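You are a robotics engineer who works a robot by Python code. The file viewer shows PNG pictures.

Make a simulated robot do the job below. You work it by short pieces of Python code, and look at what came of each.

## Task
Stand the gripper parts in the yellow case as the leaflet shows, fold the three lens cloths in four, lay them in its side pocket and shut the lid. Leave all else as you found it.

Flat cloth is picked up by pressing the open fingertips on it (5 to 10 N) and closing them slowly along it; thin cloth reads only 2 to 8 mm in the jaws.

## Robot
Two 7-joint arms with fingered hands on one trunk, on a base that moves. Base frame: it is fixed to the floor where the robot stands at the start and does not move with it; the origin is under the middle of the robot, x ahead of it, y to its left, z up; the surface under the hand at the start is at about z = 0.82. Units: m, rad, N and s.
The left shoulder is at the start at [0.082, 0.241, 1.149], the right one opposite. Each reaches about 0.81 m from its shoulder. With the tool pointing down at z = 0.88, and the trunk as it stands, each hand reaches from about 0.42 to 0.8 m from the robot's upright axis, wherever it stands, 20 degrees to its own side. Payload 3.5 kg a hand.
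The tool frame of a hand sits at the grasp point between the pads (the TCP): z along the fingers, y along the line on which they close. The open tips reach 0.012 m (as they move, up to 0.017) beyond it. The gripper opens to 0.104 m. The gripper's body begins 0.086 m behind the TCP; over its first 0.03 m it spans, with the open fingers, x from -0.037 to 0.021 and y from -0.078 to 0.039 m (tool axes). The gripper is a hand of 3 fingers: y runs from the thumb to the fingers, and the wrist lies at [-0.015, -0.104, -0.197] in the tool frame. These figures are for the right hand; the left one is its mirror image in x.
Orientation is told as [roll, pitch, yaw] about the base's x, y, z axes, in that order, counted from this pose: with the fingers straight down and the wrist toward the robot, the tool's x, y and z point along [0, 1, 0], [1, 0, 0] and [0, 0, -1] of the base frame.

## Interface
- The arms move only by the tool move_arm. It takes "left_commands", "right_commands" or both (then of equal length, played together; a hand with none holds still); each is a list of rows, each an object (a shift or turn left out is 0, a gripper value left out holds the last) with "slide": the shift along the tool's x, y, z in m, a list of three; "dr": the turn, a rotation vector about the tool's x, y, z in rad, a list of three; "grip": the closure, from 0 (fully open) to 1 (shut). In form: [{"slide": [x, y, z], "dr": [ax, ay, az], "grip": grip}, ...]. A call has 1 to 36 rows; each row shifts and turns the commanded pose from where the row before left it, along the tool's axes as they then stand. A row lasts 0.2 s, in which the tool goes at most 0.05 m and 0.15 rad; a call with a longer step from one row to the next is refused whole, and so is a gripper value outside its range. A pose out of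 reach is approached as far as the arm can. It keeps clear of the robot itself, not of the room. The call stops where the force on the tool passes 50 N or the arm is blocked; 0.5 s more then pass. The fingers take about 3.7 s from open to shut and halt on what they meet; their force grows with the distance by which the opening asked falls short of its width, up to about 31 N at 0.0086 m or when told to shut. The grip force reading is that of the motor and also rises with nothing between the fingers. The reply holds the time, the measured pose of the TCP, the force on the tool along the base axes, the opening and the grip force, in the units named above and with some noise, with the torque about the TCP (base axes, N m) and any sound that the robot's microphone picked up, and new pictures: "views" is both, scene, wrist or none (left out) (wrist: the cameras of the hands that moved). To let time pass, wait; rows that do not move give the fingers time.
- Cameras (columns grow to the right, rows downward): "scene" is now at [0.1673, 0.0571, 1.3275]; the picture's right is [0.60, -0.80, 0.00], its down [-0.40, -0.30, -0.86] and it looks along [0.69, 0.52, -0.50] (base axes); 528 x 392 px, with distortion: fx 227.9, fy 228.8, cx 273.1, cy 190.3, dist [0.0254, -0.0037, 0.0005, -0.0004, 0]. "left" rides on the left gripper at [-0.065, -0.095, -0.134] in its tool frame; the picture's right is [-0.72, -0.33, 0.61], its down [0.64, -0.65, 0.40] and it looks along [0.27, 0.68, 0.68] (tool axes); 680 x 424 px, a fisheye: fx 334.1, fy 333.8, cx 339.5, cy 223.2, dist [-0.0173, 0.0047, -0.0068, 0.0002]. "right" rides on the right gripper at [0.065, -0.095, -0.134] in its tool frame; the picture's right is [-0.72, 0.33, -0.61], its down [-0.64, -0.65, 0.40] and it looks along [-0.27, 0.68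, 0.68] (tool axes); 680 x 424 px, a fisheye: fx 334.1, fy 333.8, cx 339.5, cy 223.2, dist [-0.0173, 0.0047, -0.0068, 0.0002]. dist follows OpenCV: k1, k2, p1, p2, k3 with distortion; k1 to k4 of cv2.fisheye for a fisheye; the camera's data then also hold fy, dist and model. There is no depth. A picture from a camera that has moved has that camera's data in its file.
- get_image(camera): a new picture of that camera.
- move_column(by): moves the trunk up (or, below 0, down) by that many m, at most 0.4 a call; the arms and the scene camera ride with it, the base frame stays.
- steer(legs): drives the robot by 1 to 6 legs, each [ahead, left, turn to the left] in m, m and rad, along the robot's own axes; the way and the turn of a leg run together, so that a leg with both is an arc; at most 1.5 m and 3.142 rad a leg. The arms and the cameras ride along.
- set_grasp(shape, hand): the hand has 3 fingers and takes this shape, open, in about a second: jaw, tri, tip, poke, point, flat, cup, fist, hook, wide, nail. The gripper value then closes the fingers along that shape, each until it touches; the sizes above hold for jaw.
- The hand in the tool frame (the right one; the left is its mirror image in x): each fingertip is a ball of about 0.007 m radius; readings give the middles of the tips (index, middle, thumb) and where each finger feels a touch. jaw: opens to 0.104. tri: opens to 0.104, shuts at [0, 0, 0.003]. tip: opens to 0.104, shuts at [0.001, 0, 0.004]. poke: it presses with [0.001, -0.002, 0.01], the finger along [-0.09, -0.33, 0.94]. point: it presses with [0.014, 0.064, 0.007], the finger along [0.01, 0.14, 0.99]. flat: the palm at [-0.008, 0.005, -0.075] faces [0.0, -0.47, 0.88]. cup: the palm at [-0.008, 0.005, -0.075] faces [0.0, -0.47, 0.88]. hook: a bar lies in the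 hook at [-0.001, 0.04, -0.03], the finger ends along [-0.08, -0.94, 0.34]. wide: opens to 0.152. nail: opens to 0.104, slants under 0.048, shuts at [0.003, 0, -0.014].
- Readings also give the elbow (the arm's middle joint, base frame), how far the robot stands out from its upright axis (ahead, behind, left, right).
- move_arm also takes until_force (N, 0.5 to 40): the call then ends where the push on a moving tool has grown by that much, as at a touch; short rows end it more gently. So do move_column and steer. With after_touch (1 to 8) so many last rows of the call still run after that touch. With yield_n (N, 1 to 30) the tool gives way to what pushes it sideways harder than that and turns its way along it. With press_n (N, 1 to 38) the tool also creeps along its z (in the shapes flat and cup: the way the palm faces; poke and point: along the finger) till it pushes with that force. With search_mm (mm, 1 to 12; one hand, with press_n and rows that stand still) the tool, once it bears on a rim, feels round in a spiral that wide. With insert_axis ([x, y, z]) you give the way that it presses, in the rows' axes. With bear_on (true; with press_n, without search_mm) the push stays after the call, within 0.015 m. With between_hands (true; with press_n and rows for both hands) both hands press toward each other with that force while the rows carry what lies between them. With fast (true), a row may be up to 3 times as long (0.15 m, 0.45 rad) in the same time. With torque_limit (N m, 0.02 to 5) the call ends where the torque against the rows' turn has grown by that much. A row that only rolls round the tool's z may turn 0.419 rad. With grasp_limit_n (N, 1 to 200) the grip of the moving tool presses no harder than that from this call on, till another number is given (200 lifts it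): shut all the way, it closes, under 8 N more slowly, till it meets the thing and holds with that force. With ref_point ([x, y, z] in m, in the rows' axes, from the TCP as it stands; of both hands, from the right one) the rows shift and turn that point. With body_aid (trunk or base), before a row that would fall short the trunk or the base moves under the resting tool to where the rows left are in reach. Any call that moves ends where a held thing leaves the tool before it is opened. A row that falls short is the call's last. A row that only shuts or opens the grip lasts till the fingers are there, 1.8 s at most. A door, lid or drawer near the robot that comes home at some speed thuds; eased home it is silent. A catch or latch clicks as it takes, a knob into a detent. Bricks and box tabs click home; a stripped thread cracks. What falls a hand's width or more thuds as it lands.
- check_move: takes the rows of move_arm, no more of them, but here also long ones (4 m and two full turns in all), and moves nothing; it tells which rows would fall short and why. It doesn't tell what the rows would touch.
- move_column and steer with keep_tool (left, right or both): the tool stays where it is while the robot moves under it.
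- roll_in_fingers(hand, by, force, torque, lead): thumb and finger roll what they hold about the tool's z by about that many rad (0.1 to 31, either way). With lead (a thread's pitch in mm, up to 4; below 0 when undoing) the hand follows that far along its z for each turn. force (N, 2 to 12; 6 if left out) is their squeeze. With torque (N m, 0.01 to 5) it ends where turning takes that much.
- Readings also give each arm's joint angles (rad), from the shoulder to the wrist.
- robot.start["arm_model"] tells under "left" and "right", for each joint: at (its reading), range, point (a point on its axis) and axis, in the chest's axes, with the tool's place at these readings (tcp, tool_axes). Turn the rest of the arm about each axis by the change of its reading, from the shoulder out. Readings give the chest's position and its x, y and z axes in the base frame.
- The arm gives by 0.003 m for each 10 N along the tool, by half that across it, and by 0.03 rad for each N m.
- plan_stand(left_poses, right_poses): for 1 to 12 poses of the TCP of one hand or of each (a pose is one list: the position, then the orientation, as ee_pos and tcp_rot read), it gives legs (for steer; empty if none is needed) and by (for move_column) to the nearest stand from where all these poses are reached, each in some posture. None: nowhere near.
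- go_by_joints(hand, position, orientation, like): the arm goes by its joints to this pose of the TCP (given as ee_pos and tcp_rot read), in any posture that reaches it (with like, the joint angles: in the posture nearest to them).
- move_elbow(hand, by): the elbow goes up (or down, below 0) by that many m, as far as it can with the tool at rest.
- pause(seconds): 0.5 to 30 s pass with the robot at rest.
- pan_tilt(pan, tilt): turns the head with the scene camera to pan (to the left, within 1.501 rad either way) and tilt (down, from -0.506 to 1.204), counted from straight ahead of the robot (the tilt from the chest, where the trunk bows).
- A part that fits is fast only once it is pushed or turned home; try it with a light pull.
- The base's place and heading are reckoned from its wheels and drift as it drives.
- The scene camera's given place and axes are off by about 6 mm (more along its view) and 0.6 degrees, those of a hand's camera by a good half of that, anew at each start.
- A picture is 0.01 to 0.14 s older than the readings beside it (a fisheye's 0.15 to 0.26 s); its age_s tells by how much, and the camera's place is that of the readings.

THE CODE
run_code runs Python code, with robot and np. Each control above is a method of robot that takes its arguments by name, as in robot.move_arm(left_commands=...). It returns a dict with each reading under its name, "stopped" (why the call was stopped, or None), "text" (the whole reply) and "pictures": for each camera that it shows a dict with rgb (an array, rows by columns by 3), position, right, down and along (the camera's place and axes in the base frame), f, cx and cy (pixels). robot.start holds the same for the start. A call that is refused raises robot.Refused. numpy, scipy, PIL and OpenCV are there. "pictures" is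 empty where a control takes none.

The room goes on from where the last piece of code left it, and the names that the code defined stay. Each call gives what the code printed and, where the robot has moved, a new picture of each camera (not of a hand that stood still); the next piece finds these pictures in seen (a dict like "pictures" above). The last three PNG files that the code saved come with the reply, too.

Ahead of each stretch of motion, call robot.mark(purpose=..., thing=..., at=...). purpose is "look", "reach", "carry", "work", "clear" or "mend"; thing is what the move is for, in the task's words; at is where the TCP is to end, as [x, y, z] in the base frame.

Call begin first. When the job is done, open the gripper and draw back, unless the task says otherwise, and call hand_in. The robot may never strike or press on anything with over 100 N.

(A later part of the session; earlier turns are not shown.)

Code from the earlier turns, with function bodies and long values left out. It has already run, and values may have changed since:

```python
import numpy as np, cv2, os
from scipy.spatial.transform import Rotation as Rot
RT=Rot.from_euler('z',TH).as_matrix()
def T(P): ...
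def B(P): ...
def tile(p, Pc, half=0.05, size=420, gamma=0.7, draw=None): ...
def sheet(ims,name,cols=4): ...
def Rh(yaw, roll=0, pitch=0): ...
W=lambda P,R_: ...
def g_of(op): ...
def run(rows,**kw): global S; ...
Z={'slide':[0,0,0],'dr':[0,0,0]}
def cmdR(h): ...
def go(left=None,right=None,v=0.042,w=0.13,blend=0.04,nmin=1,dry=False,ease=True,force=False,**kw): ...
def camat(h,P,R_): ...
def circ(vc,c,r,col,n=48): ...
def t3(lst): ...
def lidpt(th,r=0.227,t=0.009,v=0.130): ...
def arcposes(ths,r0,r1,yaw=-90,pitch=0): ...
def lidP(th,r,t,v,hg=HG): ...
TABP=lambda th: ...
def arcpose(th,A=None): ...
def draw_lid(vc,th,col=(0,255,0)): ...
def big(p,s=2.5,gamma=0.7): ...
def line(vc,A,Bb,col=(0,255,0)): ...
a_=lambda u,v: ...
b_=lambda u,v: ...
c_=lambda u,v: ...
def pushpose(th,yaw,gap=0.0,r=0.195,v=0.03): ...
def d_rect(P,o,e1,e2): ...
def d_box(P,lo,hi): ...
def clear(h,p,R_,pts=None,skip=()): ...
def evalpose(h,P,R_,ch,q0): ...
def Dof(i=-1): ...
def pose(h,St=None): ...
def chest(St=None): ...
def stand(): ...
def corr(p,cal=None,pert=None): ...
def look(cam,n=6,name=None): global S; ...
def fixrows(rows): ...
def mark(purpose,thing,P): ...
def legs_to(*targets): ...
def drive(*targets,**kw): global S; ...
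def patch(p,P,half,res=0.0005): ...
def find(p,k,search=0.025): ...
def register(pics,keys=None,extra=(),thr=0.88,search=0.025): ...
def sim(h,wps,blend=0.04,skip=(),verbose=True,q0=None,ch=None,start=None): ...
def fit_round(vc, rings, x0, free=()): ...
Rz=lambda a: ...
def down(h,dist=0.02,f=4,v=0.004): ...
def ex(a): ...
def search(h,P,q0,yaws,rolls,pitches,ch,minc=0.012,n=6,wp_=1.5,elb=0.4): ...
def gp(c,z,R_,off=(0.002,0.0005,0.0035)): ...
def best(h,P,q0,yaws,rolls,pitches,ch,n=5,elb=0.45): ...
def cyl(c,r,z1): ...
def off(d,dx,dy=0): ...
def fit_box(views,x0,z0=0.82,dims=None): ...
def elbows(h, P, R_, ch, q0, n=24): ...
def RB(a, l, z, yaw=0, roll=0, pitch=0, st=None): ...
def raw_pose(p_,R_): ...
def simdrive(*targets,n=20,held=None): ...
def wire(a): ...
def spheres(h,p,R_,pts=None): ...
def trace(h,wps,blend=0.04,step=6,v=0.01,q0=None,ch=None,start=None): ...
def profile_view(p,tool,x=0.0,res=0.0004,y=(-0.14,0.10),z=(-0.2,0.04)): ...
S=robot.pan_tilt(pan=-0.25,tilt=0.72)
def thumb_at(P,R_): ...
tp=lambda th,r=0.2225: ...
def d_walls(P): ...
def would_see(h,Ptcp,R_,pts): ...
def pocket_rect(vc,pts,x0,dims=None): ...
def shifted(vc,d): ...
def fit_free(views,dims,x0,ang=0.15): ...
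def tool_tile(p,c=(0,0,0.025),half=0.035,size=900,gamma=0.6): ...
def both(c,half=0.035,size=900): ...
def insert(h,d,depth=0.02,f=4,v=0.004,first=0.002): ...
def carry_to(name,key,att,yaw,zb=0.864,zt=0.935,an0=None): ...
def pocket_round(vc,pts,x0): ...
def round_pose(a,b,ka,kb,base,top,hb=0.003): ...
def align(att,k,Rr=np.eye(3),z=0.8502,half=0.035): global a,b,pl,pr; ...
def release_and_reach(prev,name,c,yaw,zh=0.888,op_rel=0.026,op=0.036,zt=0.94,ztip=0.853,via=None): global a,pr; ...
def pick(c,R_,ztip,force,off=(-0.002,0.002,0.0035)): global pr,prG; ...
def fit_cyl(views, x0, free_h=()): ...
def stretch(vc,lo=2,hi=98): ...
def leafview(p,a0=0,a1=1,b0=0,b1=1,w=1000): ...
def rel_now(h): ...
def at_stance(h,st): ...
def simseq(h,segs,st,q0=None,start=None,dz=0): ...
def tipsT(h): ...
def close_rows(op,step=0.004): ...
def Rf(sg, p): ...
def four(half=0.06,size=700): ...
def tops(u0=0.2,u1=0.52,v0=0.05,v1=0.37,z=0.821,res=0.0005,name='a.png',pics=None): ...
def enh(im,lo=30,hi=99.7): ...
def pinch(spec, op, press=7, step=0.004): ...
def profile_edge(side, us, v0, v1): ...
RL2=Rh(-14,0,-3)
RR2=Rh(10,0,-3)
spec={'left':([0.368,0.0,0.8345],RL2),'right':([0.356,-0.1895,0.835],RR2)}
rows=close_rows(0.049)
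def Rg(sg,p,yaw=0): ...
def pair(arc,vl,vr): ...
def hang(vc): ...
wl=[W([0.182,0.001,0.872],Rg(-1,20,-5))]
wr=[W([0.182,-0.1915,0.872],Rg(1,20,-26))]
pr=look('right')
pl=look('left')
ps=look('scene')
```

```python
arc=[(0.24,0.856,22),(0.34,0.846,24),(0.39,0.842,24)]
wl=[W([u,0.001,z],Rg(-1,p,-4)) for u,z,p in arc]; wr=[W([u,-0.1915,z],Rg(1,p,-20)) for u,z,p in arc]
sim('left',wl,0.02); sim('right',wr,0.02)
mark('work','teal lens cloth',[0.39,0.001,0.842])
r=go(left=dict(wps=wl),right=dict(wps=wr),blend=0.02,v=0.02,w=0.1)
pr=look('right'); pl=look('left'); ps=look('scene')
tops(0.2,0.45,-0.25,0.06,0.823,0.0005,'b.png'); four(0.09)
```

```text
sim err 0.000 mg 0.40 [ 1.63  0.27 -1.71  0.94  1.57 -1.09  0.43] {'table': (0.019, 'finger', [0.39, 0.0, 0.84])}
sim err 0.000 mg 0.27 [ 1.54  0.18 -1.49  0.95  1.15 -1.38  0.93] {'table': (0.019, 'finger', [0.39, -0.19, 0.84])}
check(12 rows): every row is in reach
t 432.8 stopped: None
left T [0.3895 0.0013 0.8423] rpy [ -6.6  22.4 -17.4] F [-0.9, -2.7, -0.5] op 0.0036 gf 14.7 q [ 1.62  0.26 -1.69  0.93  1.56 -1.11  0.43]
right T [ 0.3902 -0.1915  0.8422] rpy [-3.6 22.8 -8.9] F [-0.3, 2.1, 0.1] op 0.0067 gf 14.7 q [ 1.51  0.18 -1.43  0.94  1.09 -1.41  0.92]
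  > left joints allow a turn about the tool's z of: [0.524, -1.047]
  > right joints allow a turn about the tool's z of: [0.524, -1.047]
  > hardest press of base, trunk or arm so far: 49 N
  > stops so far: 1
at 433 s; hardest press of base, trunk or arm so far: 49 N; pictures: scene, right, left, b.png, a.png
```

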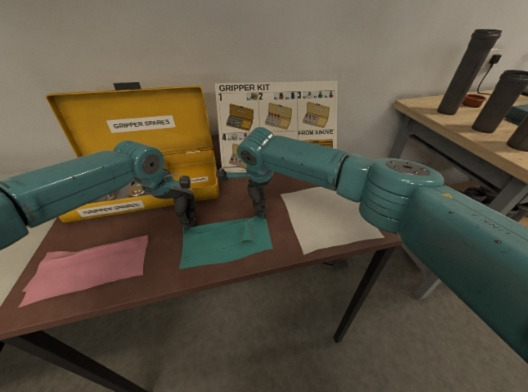

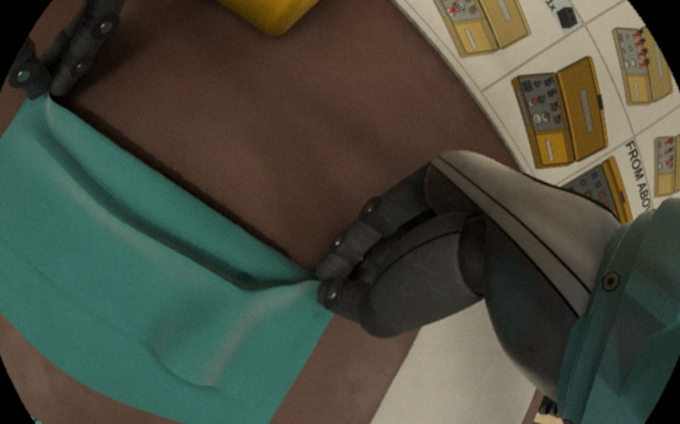

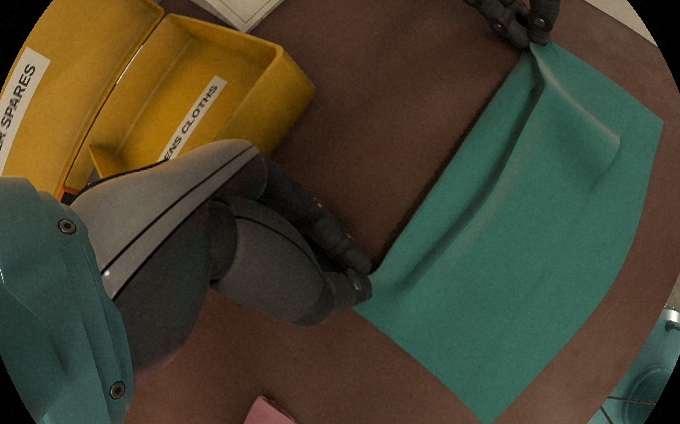

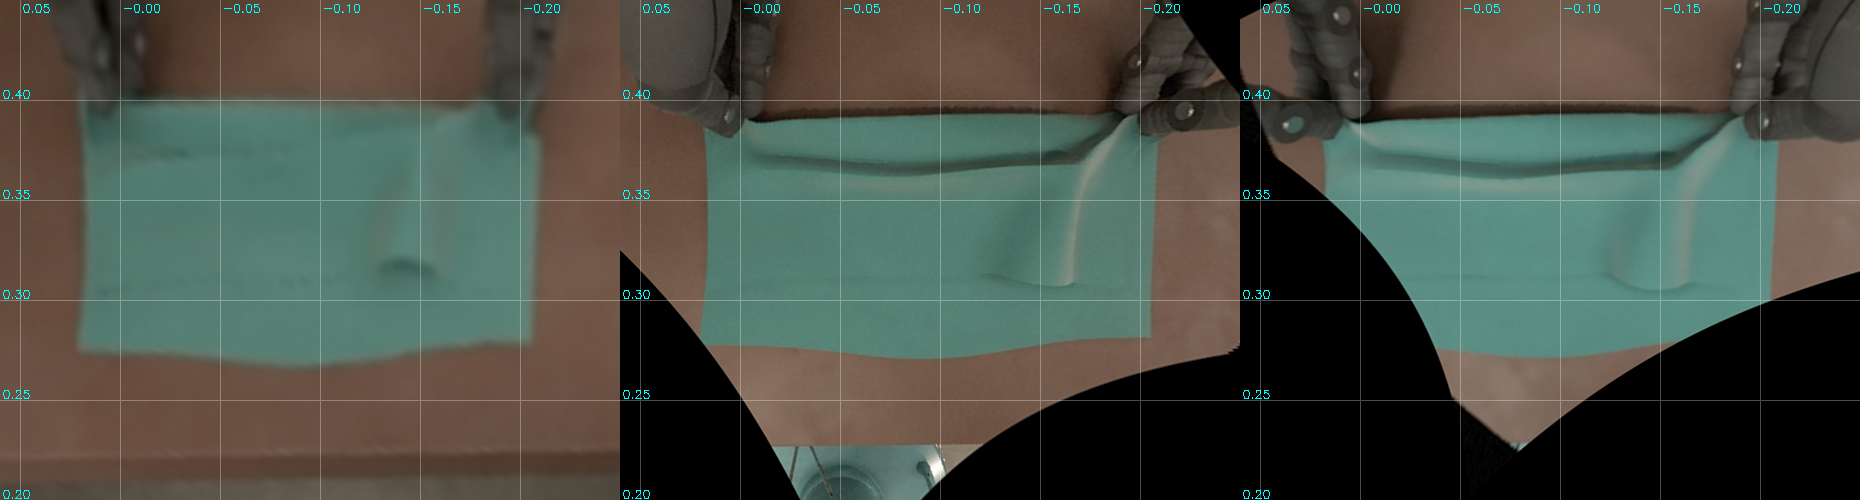

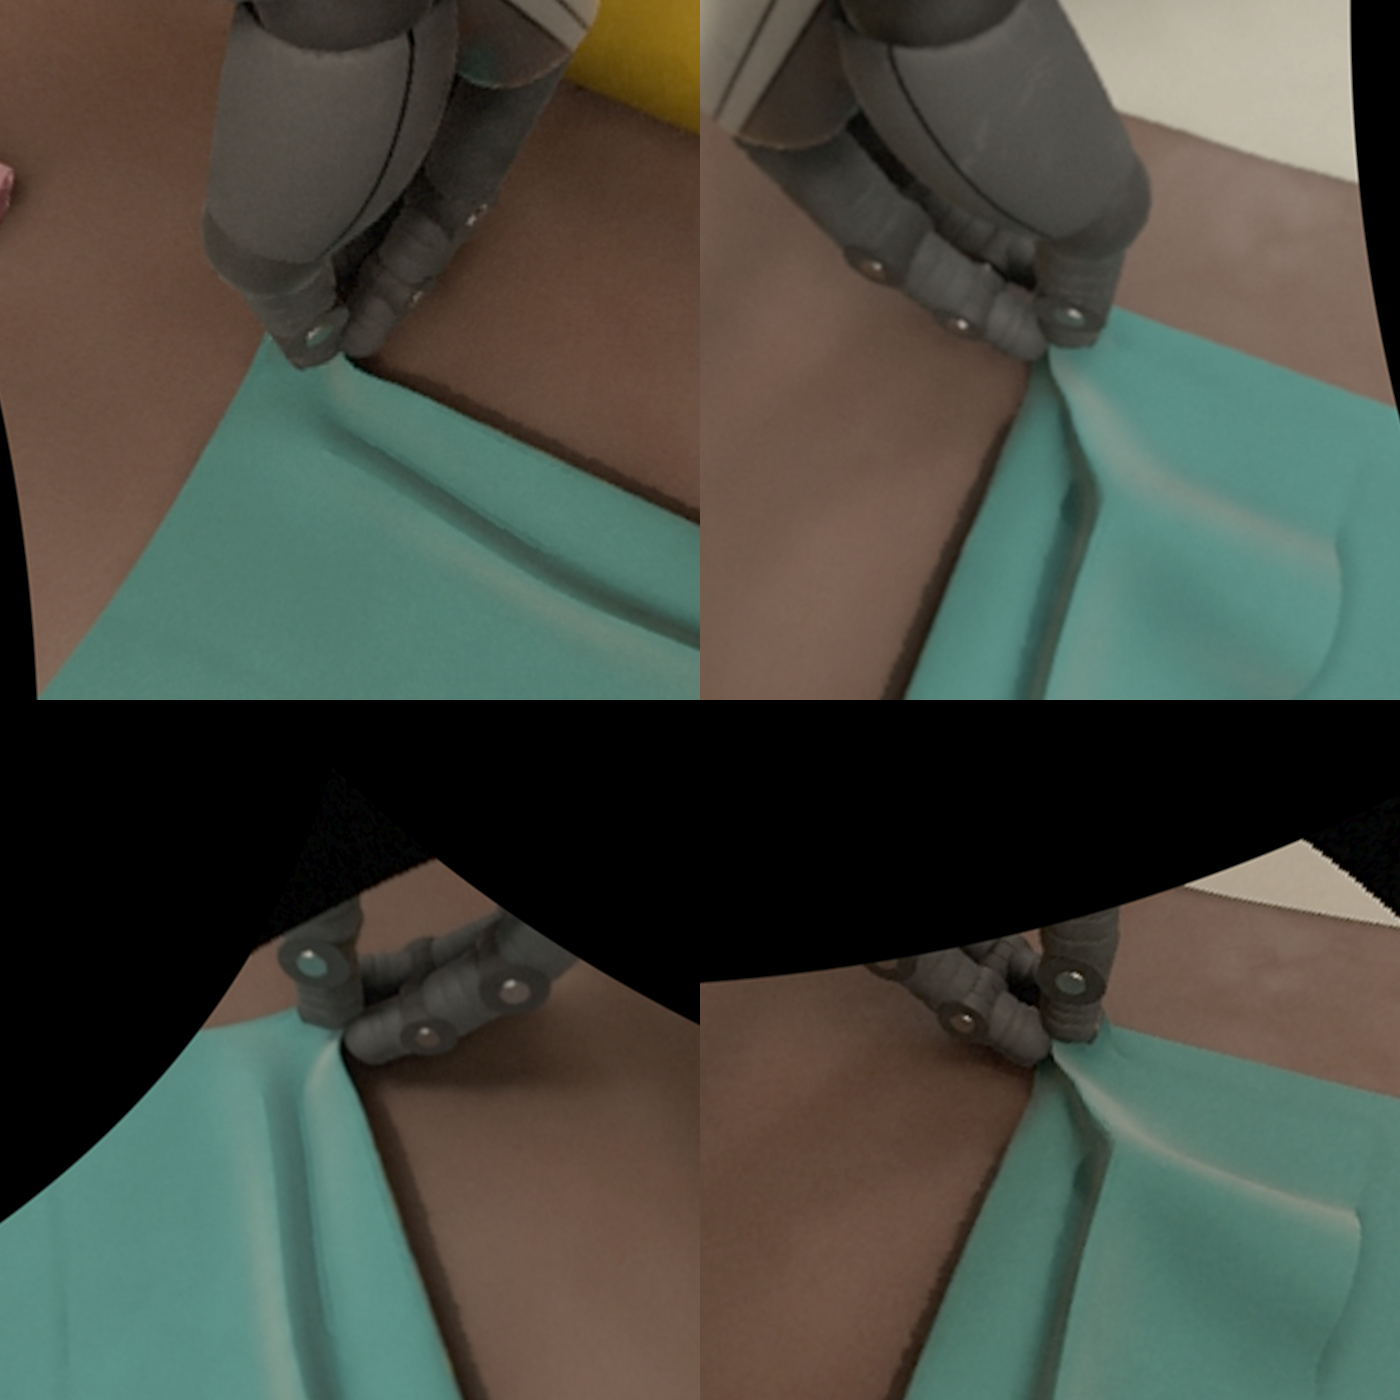

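```python
mark('clear','teal lens cloth',[0.37,0.0,0.885])
r=go(left=dict(wps=[W([0.393,0.001,0.846],Rg(-1,24,-4))],grip=g_of(0.02)),right=dict(wps=[W([0.393,-0.1915,0.846],Rg(1,24,-20))],grip=g_of(0.022)),nmin=3,ease=False)
RL3=Rh(-6,0,-2.5); RR3=Rh(6,0,-2.5)
wl=[W([0.396,0.0,0.866],Rg(-1,20,-3)),W([0.368,-0.003,0.885],RL3)]; wr=[W([0.396,-0.191,0.866],Rg(1,20,-18)),W([0.368,-0.193,0.885],RR3)]
r=go(left=dict(wps=wl,grip=g_of(0.04),gfrom=0.4),right=dict(wps=wr,grip=g_of(0.04),gfrom=0.4),blend=0.012,v=0.025)
pr=look('right'); pl=look('left'); ps=look('scene')
tops(0.2,0.45,-0.25,0.06,0.823,0.0005,'b.png')
```

```text
check(3 rows): every row is in reach
t 434.4 stopped: None
left T [0.393  0.0011 0.8459] rpy [ -7.1  22.3 -17.6] F [-1.5, -1.2, -0.7] op 0.021 gf 0.0 q [ 1.62  0.25 -1.68  0.91  1.57 -1.11  0.41]
right T [ 0.3931 -0.1916  0.8465] rpy [-3.7 22.8 -8.4] F [0.2, 0.9, -0.9] op 0.0208 gf 0.0 q [ 1.52  0.17 -1.42  0.92  1.1  -1.41  0.9 ]
  > left joints allow a turn about the tool's z of: [0.524, -1.047]
  > right joints allow a turn about the tool's z of: [0.524, -1.047]
  > hardest press of base, trunk or arm so far: 49 N
  > stops so far: 1
check(6 rows): every row is in reach
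t 436.0 stopped: None
left T [ 0.3684 -0.0034  0.8851] rpy [-0.2 -3.1 -5.6] F [0.2, 0.9, 0.4] op 0.0401 gf 0.0 q [ 1.77  0.5  -1.86  1.7   0.84 -1.05  1.38]
right T [ 0.3675 -0.1928  0.8843] rpy [ 0.2 -2.9  5.9] F [-0.1, 0.1, 0.1] op 0.0391 gf 0.0 q [ 1.5   0.53 -1.51  1.71  0.72 -1.24  1.2 ]
  > left joints allow a turn about the tool's z of: [0.698, -1.92]
  > right joints allow a turn about the tool's z of: [1.92, -1.92]
  > hardest press of base, trunk or arm so far: 49 N
  > stops so far: 1
at 436 s; hardest press of base, trunk or arm so far: 49 N; pictures: scene, right, left, b.png
```

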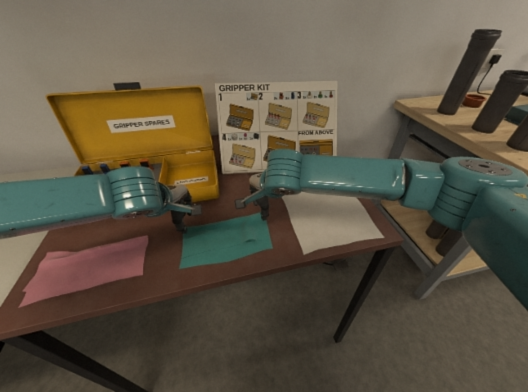

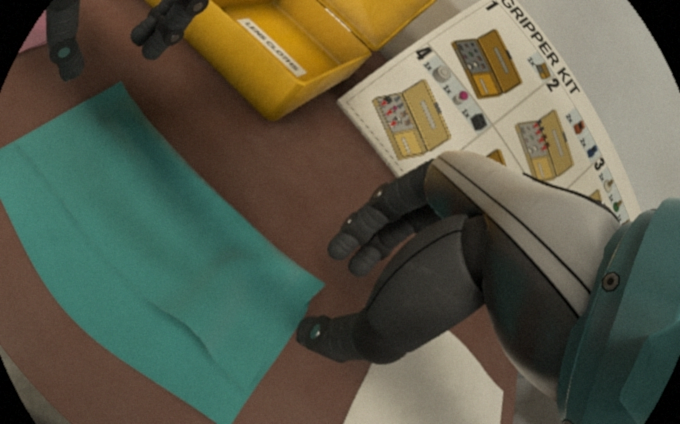

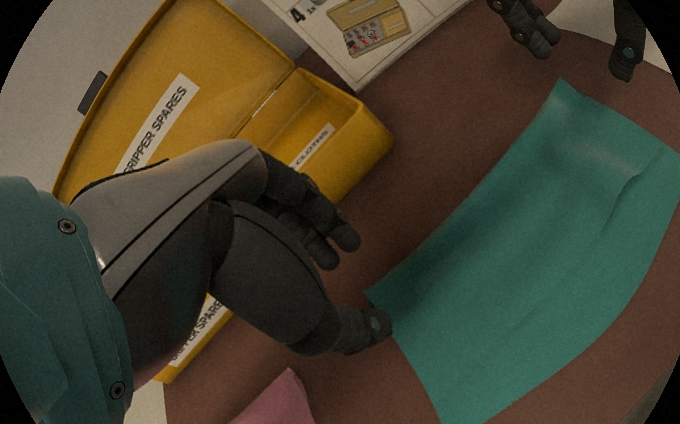

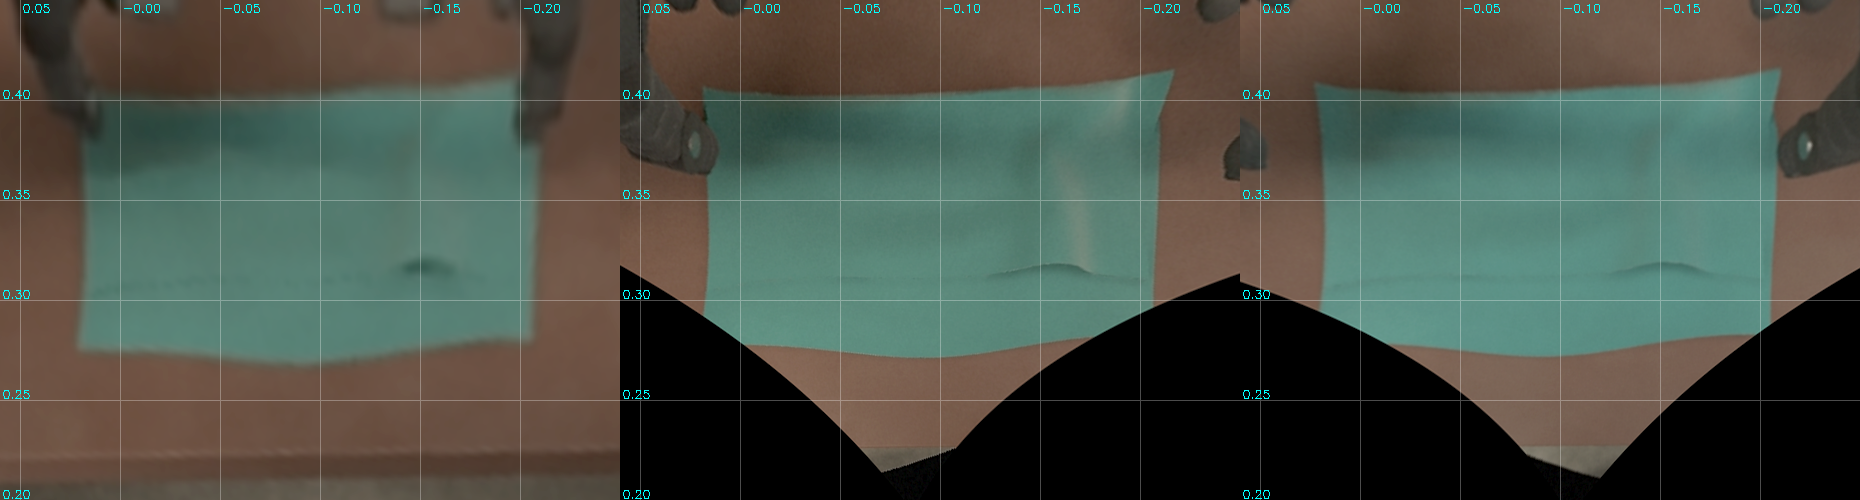

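```python
mark('reach','white lens cloth',[0.37,-0.298,0.885])
simdrive((-0.225,-0.392,0))
drive((-0.225,-0.392,0))
pr=look('right'); pl=look('left'); ps=look('scene')
register([ps,pr,pl],keys='BCGH',thr=0.9,search=0.015)
ps=corr(ps);pr=corr(pr);pl=corr(pl)
tops(0.2,0.52,-0.55,-0.23,0.821,0.0005,'a.png')
```

```text
{('left', 'table'): (0.071, 'thumb', [-0.23, -0.12, 0.01]), ('right', 'table'): (0.071, 'thumb', [-0.22, -0.39, 0.0])} min u -0.12
legs [[ 0.002 -0.291 -0.013]]
t 438.7 stopped: None
left T [ 0.37   -0.3044  0.8851] rpy [-0.1 -3.  -6.8] F [0.3, 0.6, 0.7] op 0.0401 gf 0.1 q [ 1.77  0.5  -1.86  1.7   0.85 -1.05  1.38]
right T [ 0.3665 -0.4941  0.8846] rpy [ 0.2 -2.7  4.7] F [-0.4, 0.3, 0.5] op 0.0391 gf 0.1 q [ 1.5   0.53 -1.51  1.7   0.72 -1.24  1.2 ]
  > hardest press of base, trunk or arm so far: 49 N
  > stops so far: 1
stand [-0.225 -0.391 -0.829] [0.66, 0.24, 0.43, 0.43]
   s217 G 0.99 [-4.  5.]
   s217 H 0.99 [-1.5  3.5]
   r215 B 0.95 [0.5 7.5]
   r215 C 0.94 [0.5 7. ]
   l216 C 0.99 [-0.5  5.5]
FR [ 0.0243 -0.0027 -0.0047] res [-1.5  0.1 -0.9 -0.9  2.2  0.9  0.6  0.5 -0.4 -1. ] stand [-0.2243 -0.3928 -1.2389]
at 439 s; hardest press of base, trunk or arm so far: 49 N; pictures: scene, right, left, a.png
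```

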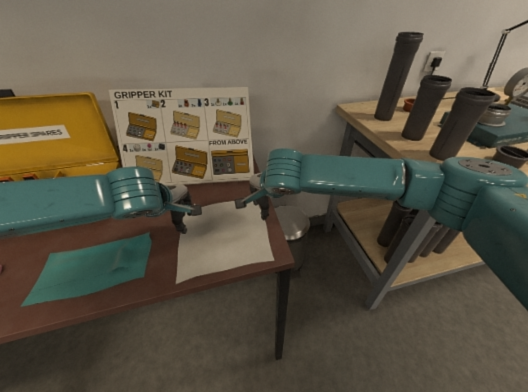

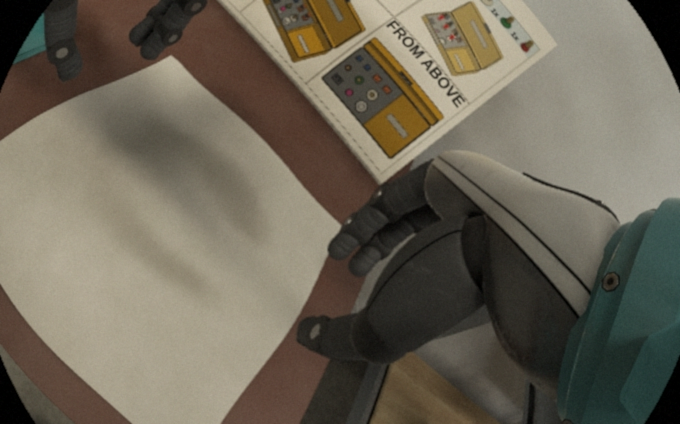

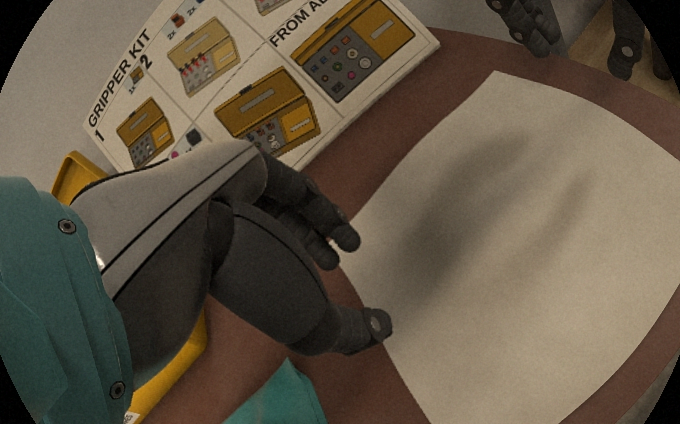

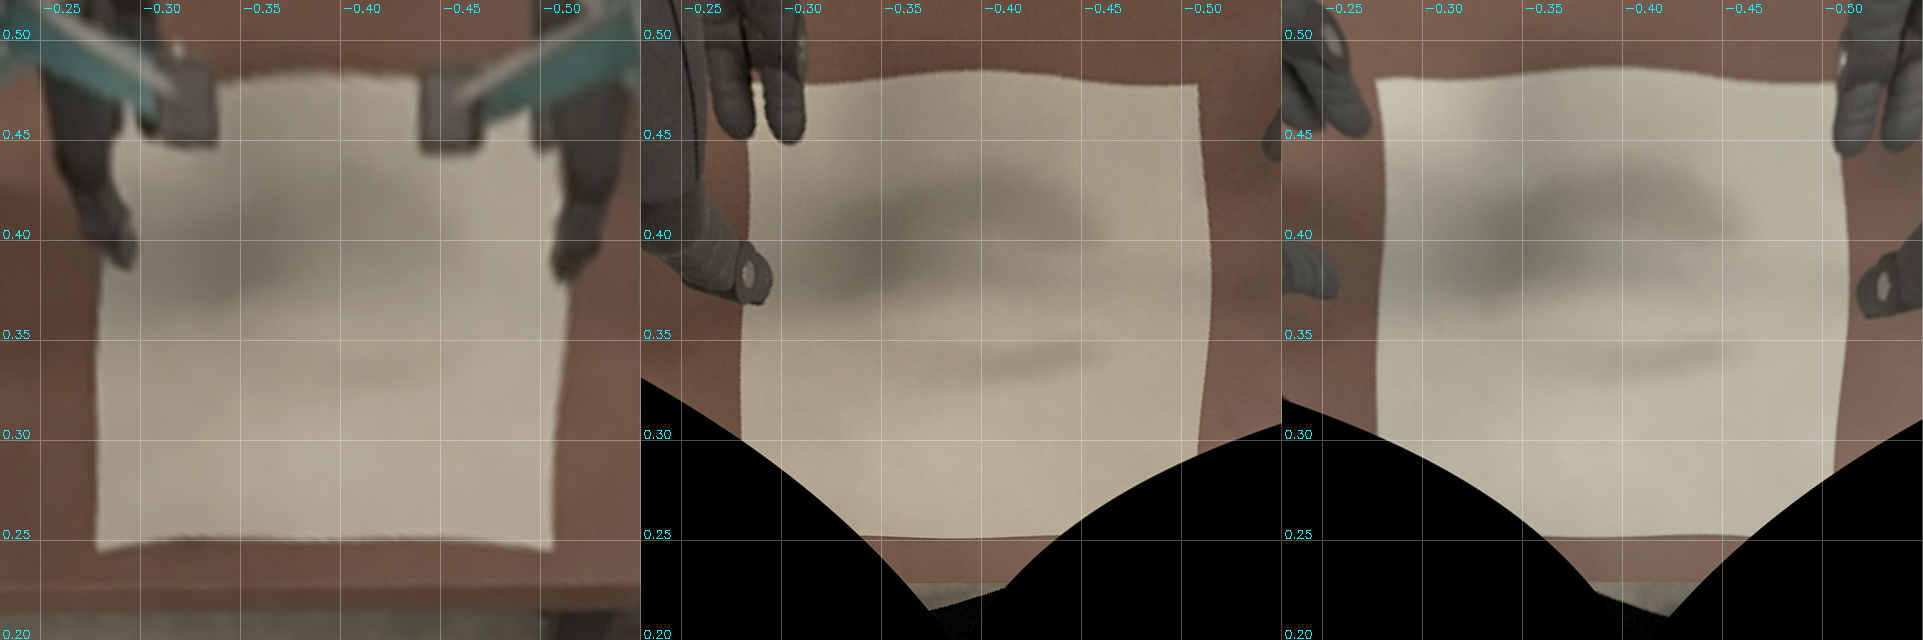

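```python
mark('reach','white lens cloth',[0.371,-0.300,0.834])
spec={'left':([0.371,-0.300,0.8345],RL3),'right':([0.371,-0.4925,0.835],RR3)}
r=go(**{h:dict(wps=[W(np.array(P)+[0,0,0.012],R_),W(P,R_)]) for h,(P,R_) in spec.items()},blend=0.006,v=0.02)
mark('work','white lens cloth',[0.371,-0.300,0.832])
rows=[dict(Z),dict(Z)]+close_rows(0.0395)
r=run({h:rows for h in spec},press_n=8,grasp_limit_n=15)
pr=look('right'); pl=look('left'); ps=look('scene'); four(0.07); tops(0.2,0.52,-0.55,-0.23,0.821,0.0005,'b.png')
```

```text
check(3 rows): every row is in reach
t 440.3 stopped: None
left T [ 0.371  -0.3005  0.8346] rpy [-0.1 -2.4 -6.1] F [-0.5, 0.2, 0.5] op 0.0401 gf 0.1 q [ 1.66  0.5  -1.88  1.64  0.74 -1.    1.42]
right T [ 0.371  -0.4924  0.835 ] rpy [ 0.1 -2.6  5.8] F [0.0, 0.1, 0.7] op 0.0391 gf 0.0 q [ 1.42  0.48 -1.53  1.61  0.64 -1.14  1.19]
  > left joints allow a turn about the tool's z of: [0.524, -1.92]
  > right joints allow a turn about the tool's z of: [1.745, -1.745]
  > hardest press of base, trunk or arm so far: 49 N
  > stops so far: 1
t 443.1 stopped: stopped in row 7 (left hand): the held thing left the tool; the commanded pose is now the measured one
left T [ 0.3717 -0.3009  0.8325] rpy [-0.1 -2.7 -6.2] F [1.3, 1.2, 6.6] op 0.0168 gf 0.1 q [ 1.65  0.5  -1.87  1.64  0.73 -1.    1.42]
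right T [ 0.3706 -0.4922  0.8326] rpy [ 0.1 -2.6  5.8] F [-0.1, 0.0, 0.6] op 0.0174 gf 14.9 q [ 1.41  0.48 -1.53  1.61  0.63 -1.14  1.19]
  > left_mean force: [0.3, 0.58, 6.08]
  > left_touch: [-, -, [-0.004, -0.0167, 0.0118]]
  > right_mean force: [-0.94, -0.23, 6.52]
  > left joints allow a turn about the tool's z of: [0.524, -1.745]
  > right joints allow a turn about the tool's z of: [1.745, -1.745]
  > hardest press of base, trunk or arm so far: 49 N
  > stops so far: 1
  > stopped in row 7 (left hand): the held thing left the tool; the commanded pose is now the measured one
at 444 s; hardest press of base, trunk or arm so far: 49 N; pictures: scene, right, left, a.png, b.png
```

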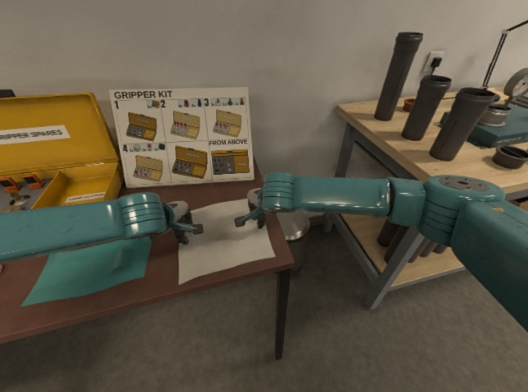

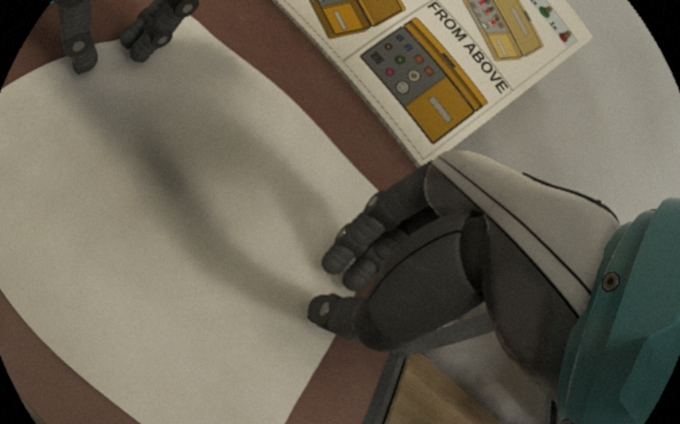

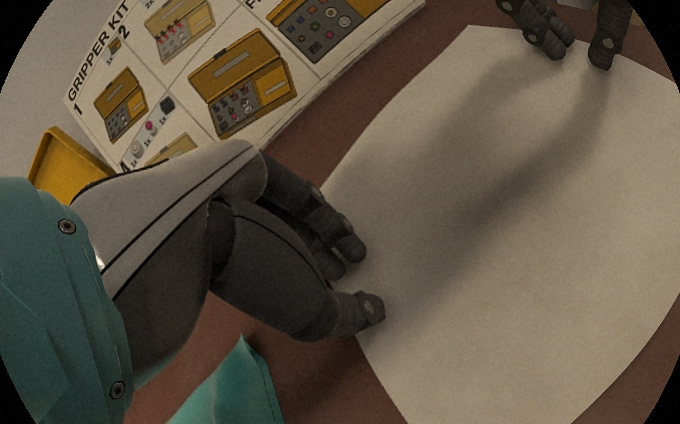

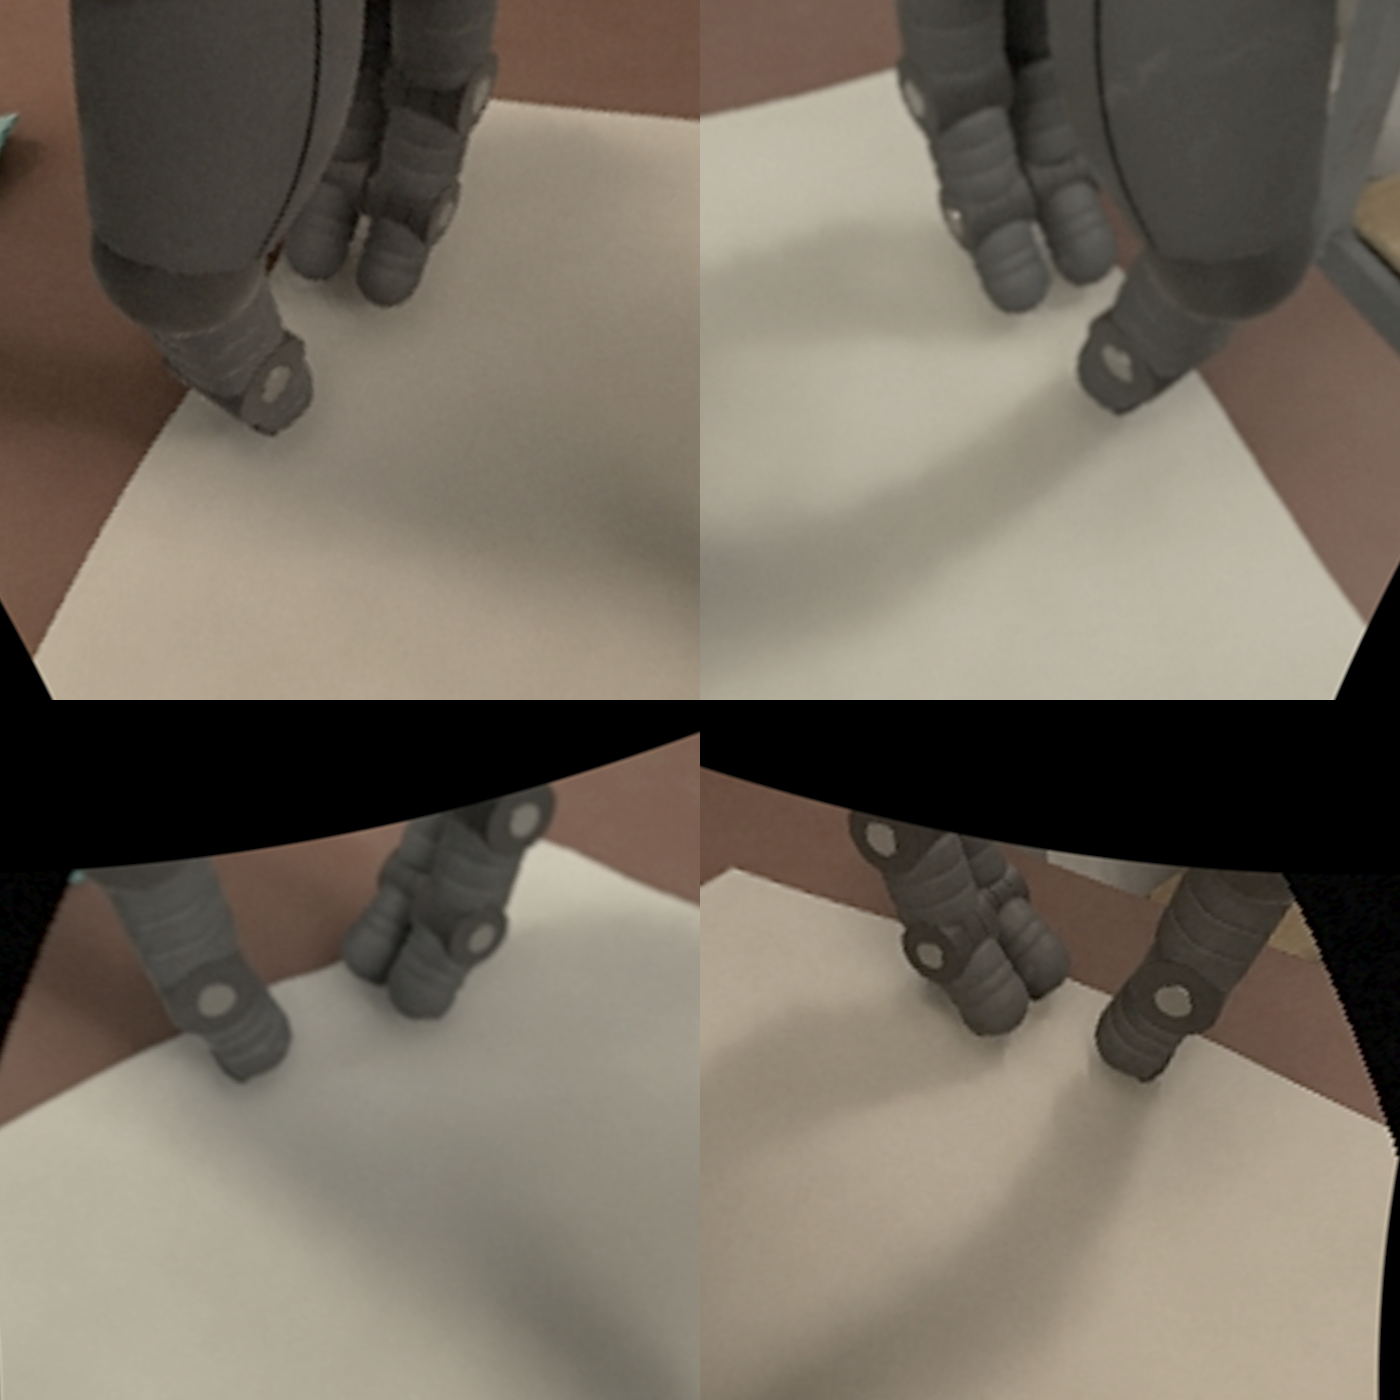

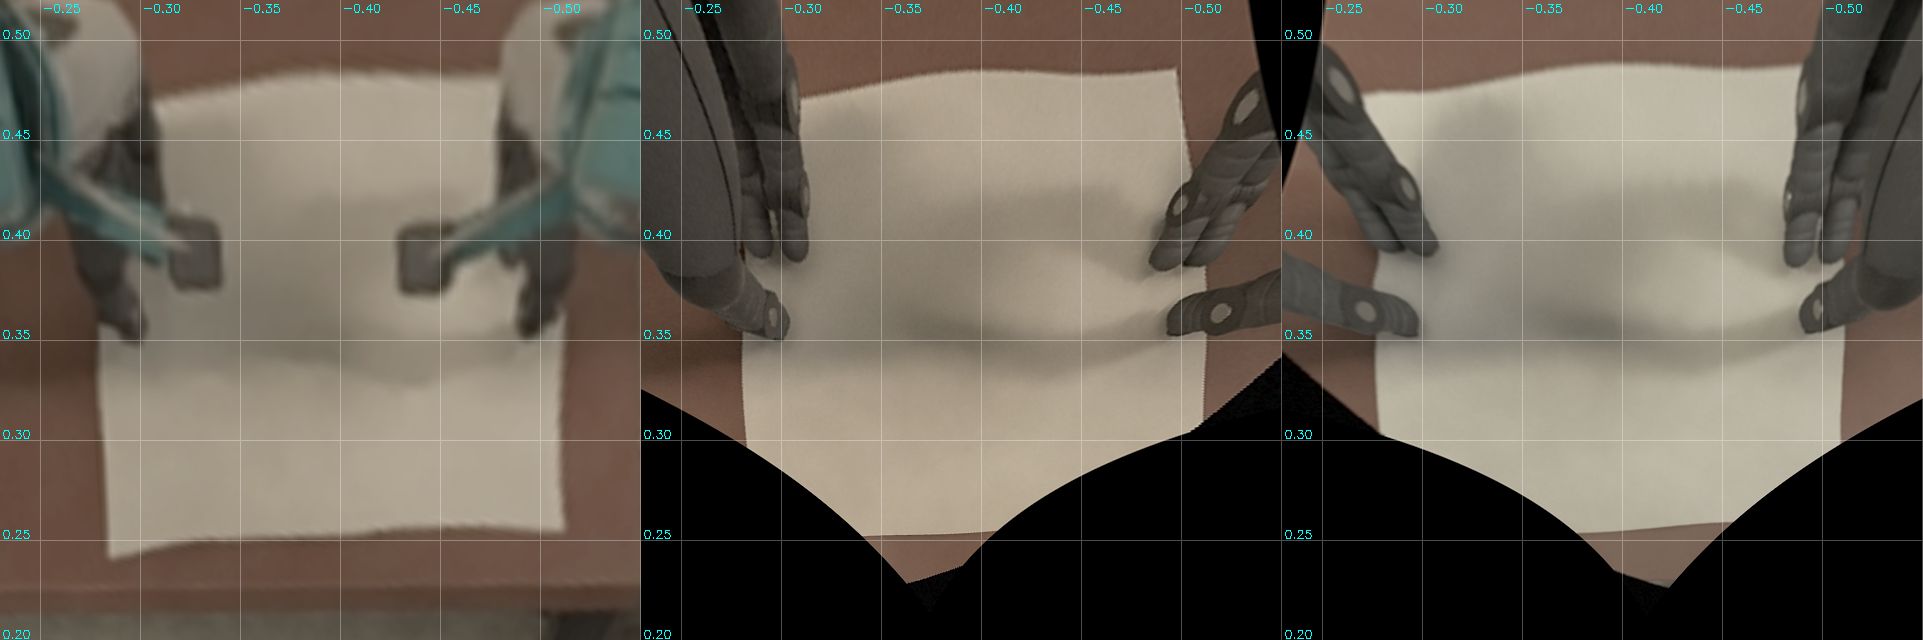

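```python
for k in S:
    if k.startswith(('left_','right_')) and 'joint' not in k and 'elbow' not in k: print(k,S[k])
print(tipsT('left').round(4),tipsT('right').round(4))
```

```text
left_ee_pos [0.4357, -0.1285, 0.8334]
left_tcp_rot [-0.002, -0.044, 0.297]
left_ft_force [1.3, 1.3, 8.5]
left_mean force [1.41, 1.32, 8.14]
left_moment [-0.16, 0.16, -0.08]
left_opening 0.0218
left_grasp_force 0.0
left_shape jaw
left_fingertips [[-0.0062, 0.0164, 0.0036], [0.0114, 0.0176, 0.0043], [0.0, -0.0197, 0.0018]]
left_touch [None, None, [-0.0032, -0.0232, 0.0122]]
right_ee_pos [0.5095, -0.3046, 0.8336]
right_tcp_rot [0.003, -0.047, 0.504]
right_ft_force [0.1, 0.6, 2.5]
right_mean force [0.06, 0.32, 1.3]
right_moment [-0.07, 0.02, -0.02]
right_opening 0.0195
right_grasp_force 0.1
right_shape jaw
right_fingertips [[0.0057, 0.0174, 0.0044], [-0.0103, 0.0166, 0.0041], [-0.0004, -0.0165, 0.003]]
[[ 0.3876 -0.3088  0.8305]
 [ 0.3907 -0.2914  0.8299]
 [ 0.3523 -0.2988  0.8307]] [[ 0.3877 -0.4843  0.83  ]
 [ 0.3885 -0.5003  0.8303]
 [ 0.3545 -0.4938  0.8298]]
at 444 s; hardest press of base, trunk or arm so far: 49 N; pictures: none, as the robot has not moved
```

```python
mark('mend','white lens cloth',[0.367,-0.300,0.832])
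RL3=Rh(-7,0,-2.5); RR3=Rh(7,0,-2.5)
spec={'left':([0.366,-0.3005,0.8345],RL3),'right':([0.375,-0.4905,0.835],RR3)}
r=go(**{h:dict(wps=[W(T(pose(h)[0])+[0,0,0.009],R_)]) for h,(P,R_) in spec.items()},v=0.02,ease=False,grasp_limit_n=28)
r=go(**{h:dict(wps=[W(np.array(P)+[0,0,0.008],R_)],grip=g_of(0.047)) for h,(P,R_) in spec.items()},nmin=4,ease=False)
r=go(**{h:dict(wps=[W(P,R_)]) for h,(P,R_) in spec.items()},v=0.005,ease=False)
rows=close_rows(0.047)
r=run({h:[dict(Z),dict(Z)]+rows[:7] for h in spec},press_n=7)
pr=look('right'); pl=look('left'); ps=look('scene'); four(0.07); tops(0.2,0.52,-0.55,-0.23,0.821,0.0005,'b.png')
```

```text
check(1 rows): every row is in reach
t 444.4 stopped: None
left T [ 0.3712 -0.3005  0.8382] rpy [-0.1 -2.4 -7.1] F [0.4, 0.5, 0.4] op 0.0193 gf 0.2 q [ 1.66  0.5  -1.87  1.65  0.75 -1.    1.39]
right T [ 0.3714 -0.4923  0.8416] rpy [ 0.1 -2.6  7.2] F [-0.1, 0.3, 0.1] op 0.0199 gf 0.1 q [ 1.42  0.49 -1.52  1.62  0.66 -1.14  1.16]
  > left joints allow a turn about the tool's z of: [0.524, -1.92]
  > right joints allow a turn about the tool's z of: [1.745, -1.745]
  > hardest press of base, trunk or arm so far: 49 N
  > stops so far: 1
check(4 rows): every row is in reach
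t 445.6 stopped: None
left T [ 0.3666 -0.3007  0.8427] rpy [-0.2 -2.5 -7.1] F [0.0, 0.5, 0.6] op 0.0456 gf 0.0 q [ 1.67  0.52 -1.86  1.68  0.75 -1.02  1.4 ]
right T [ 0.3748 -0.4904  0.8429] rpy [ 0.1 -2.5  6.6] F [-0.5, -0.1, 0.0] op 0.0445 gf 0.1 q [ 1.43  0.48 -1.52  1.6   0.66 -1.14  1.16]
  > left joints allow a turn about the tool's z of: [0.698, -1.92]
  > right joints allow a turn about the tool's z of: [1.745, -1.745]
  > hardest press of base, trunk or arm so far: 49 N
  > stops so far: 1
check(2 rows): every row is in reach
t 446.4 stopped: None
left T [ 0.3658 -0.3008  0.8341] rpy [ 0.4 -2.6 -7.1] F [0.0, 0.4, 1.5] op 0.0456 gf 0.0 q [ 1.65  0.51 -1.87  1.67  0.72 -1.02  1.41]
right T [ 0.3746 -0.4908  0.8348] rpy [-0.4 -2.3  7.2] F [-0.6, 0.2, 0.9] op 0.0445 gf 0.1 q [ 1.41  0.48 -1.52  1.59  0.65 -1.13  1.15]
  > left joints allow a turn about the tool's z of: [0.698, -1.92]
  > right joints allow a turn about the tool's z of: [1.745, -1.745]
  > hardest press of base, trunk or arm so far: 49 N
  > stops so far: 1
t 449.3 stopped: None
left T [ 0.3675 -0.3013  0.8324] rpy [ 0.2 -3.  -7.1] F [2.3, 1.8, 10.8] op 0.0166 gf 0.1 q [ 1.64  0.5  -1.86  1.66  0.71 -1.01  1.41]
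right T [ 0.3754 -0.49    0.8321] rpy [-0.2 -2.4  7.2] F [-0.7, 0.0, 7.4] op 0.0204 gf 0.0 q [ 1.41  0.47 -1.52  1.58  0.65 -1.12  1.15]
  > left_mean force: [0.18, 0.92, 5.52]
  > left_touch: [-, -, [-0.0027, -0.0159, 0.0114]]
  > right_mean force: [-0.69, -0.18, 5.73]
  > left joints allow a turn about the tool's z of: [0.698, -1.92]
  > right joints allow a turn about the tool's z of: [1.745, -1.745]
  > hardest press of base, trunk or arm so far: 49 N
  > stops so far: 1
at 450 s; hardest press of base, trunk or arm so far: 49 N; pictures: scene, right, left, a.png, b.png
```

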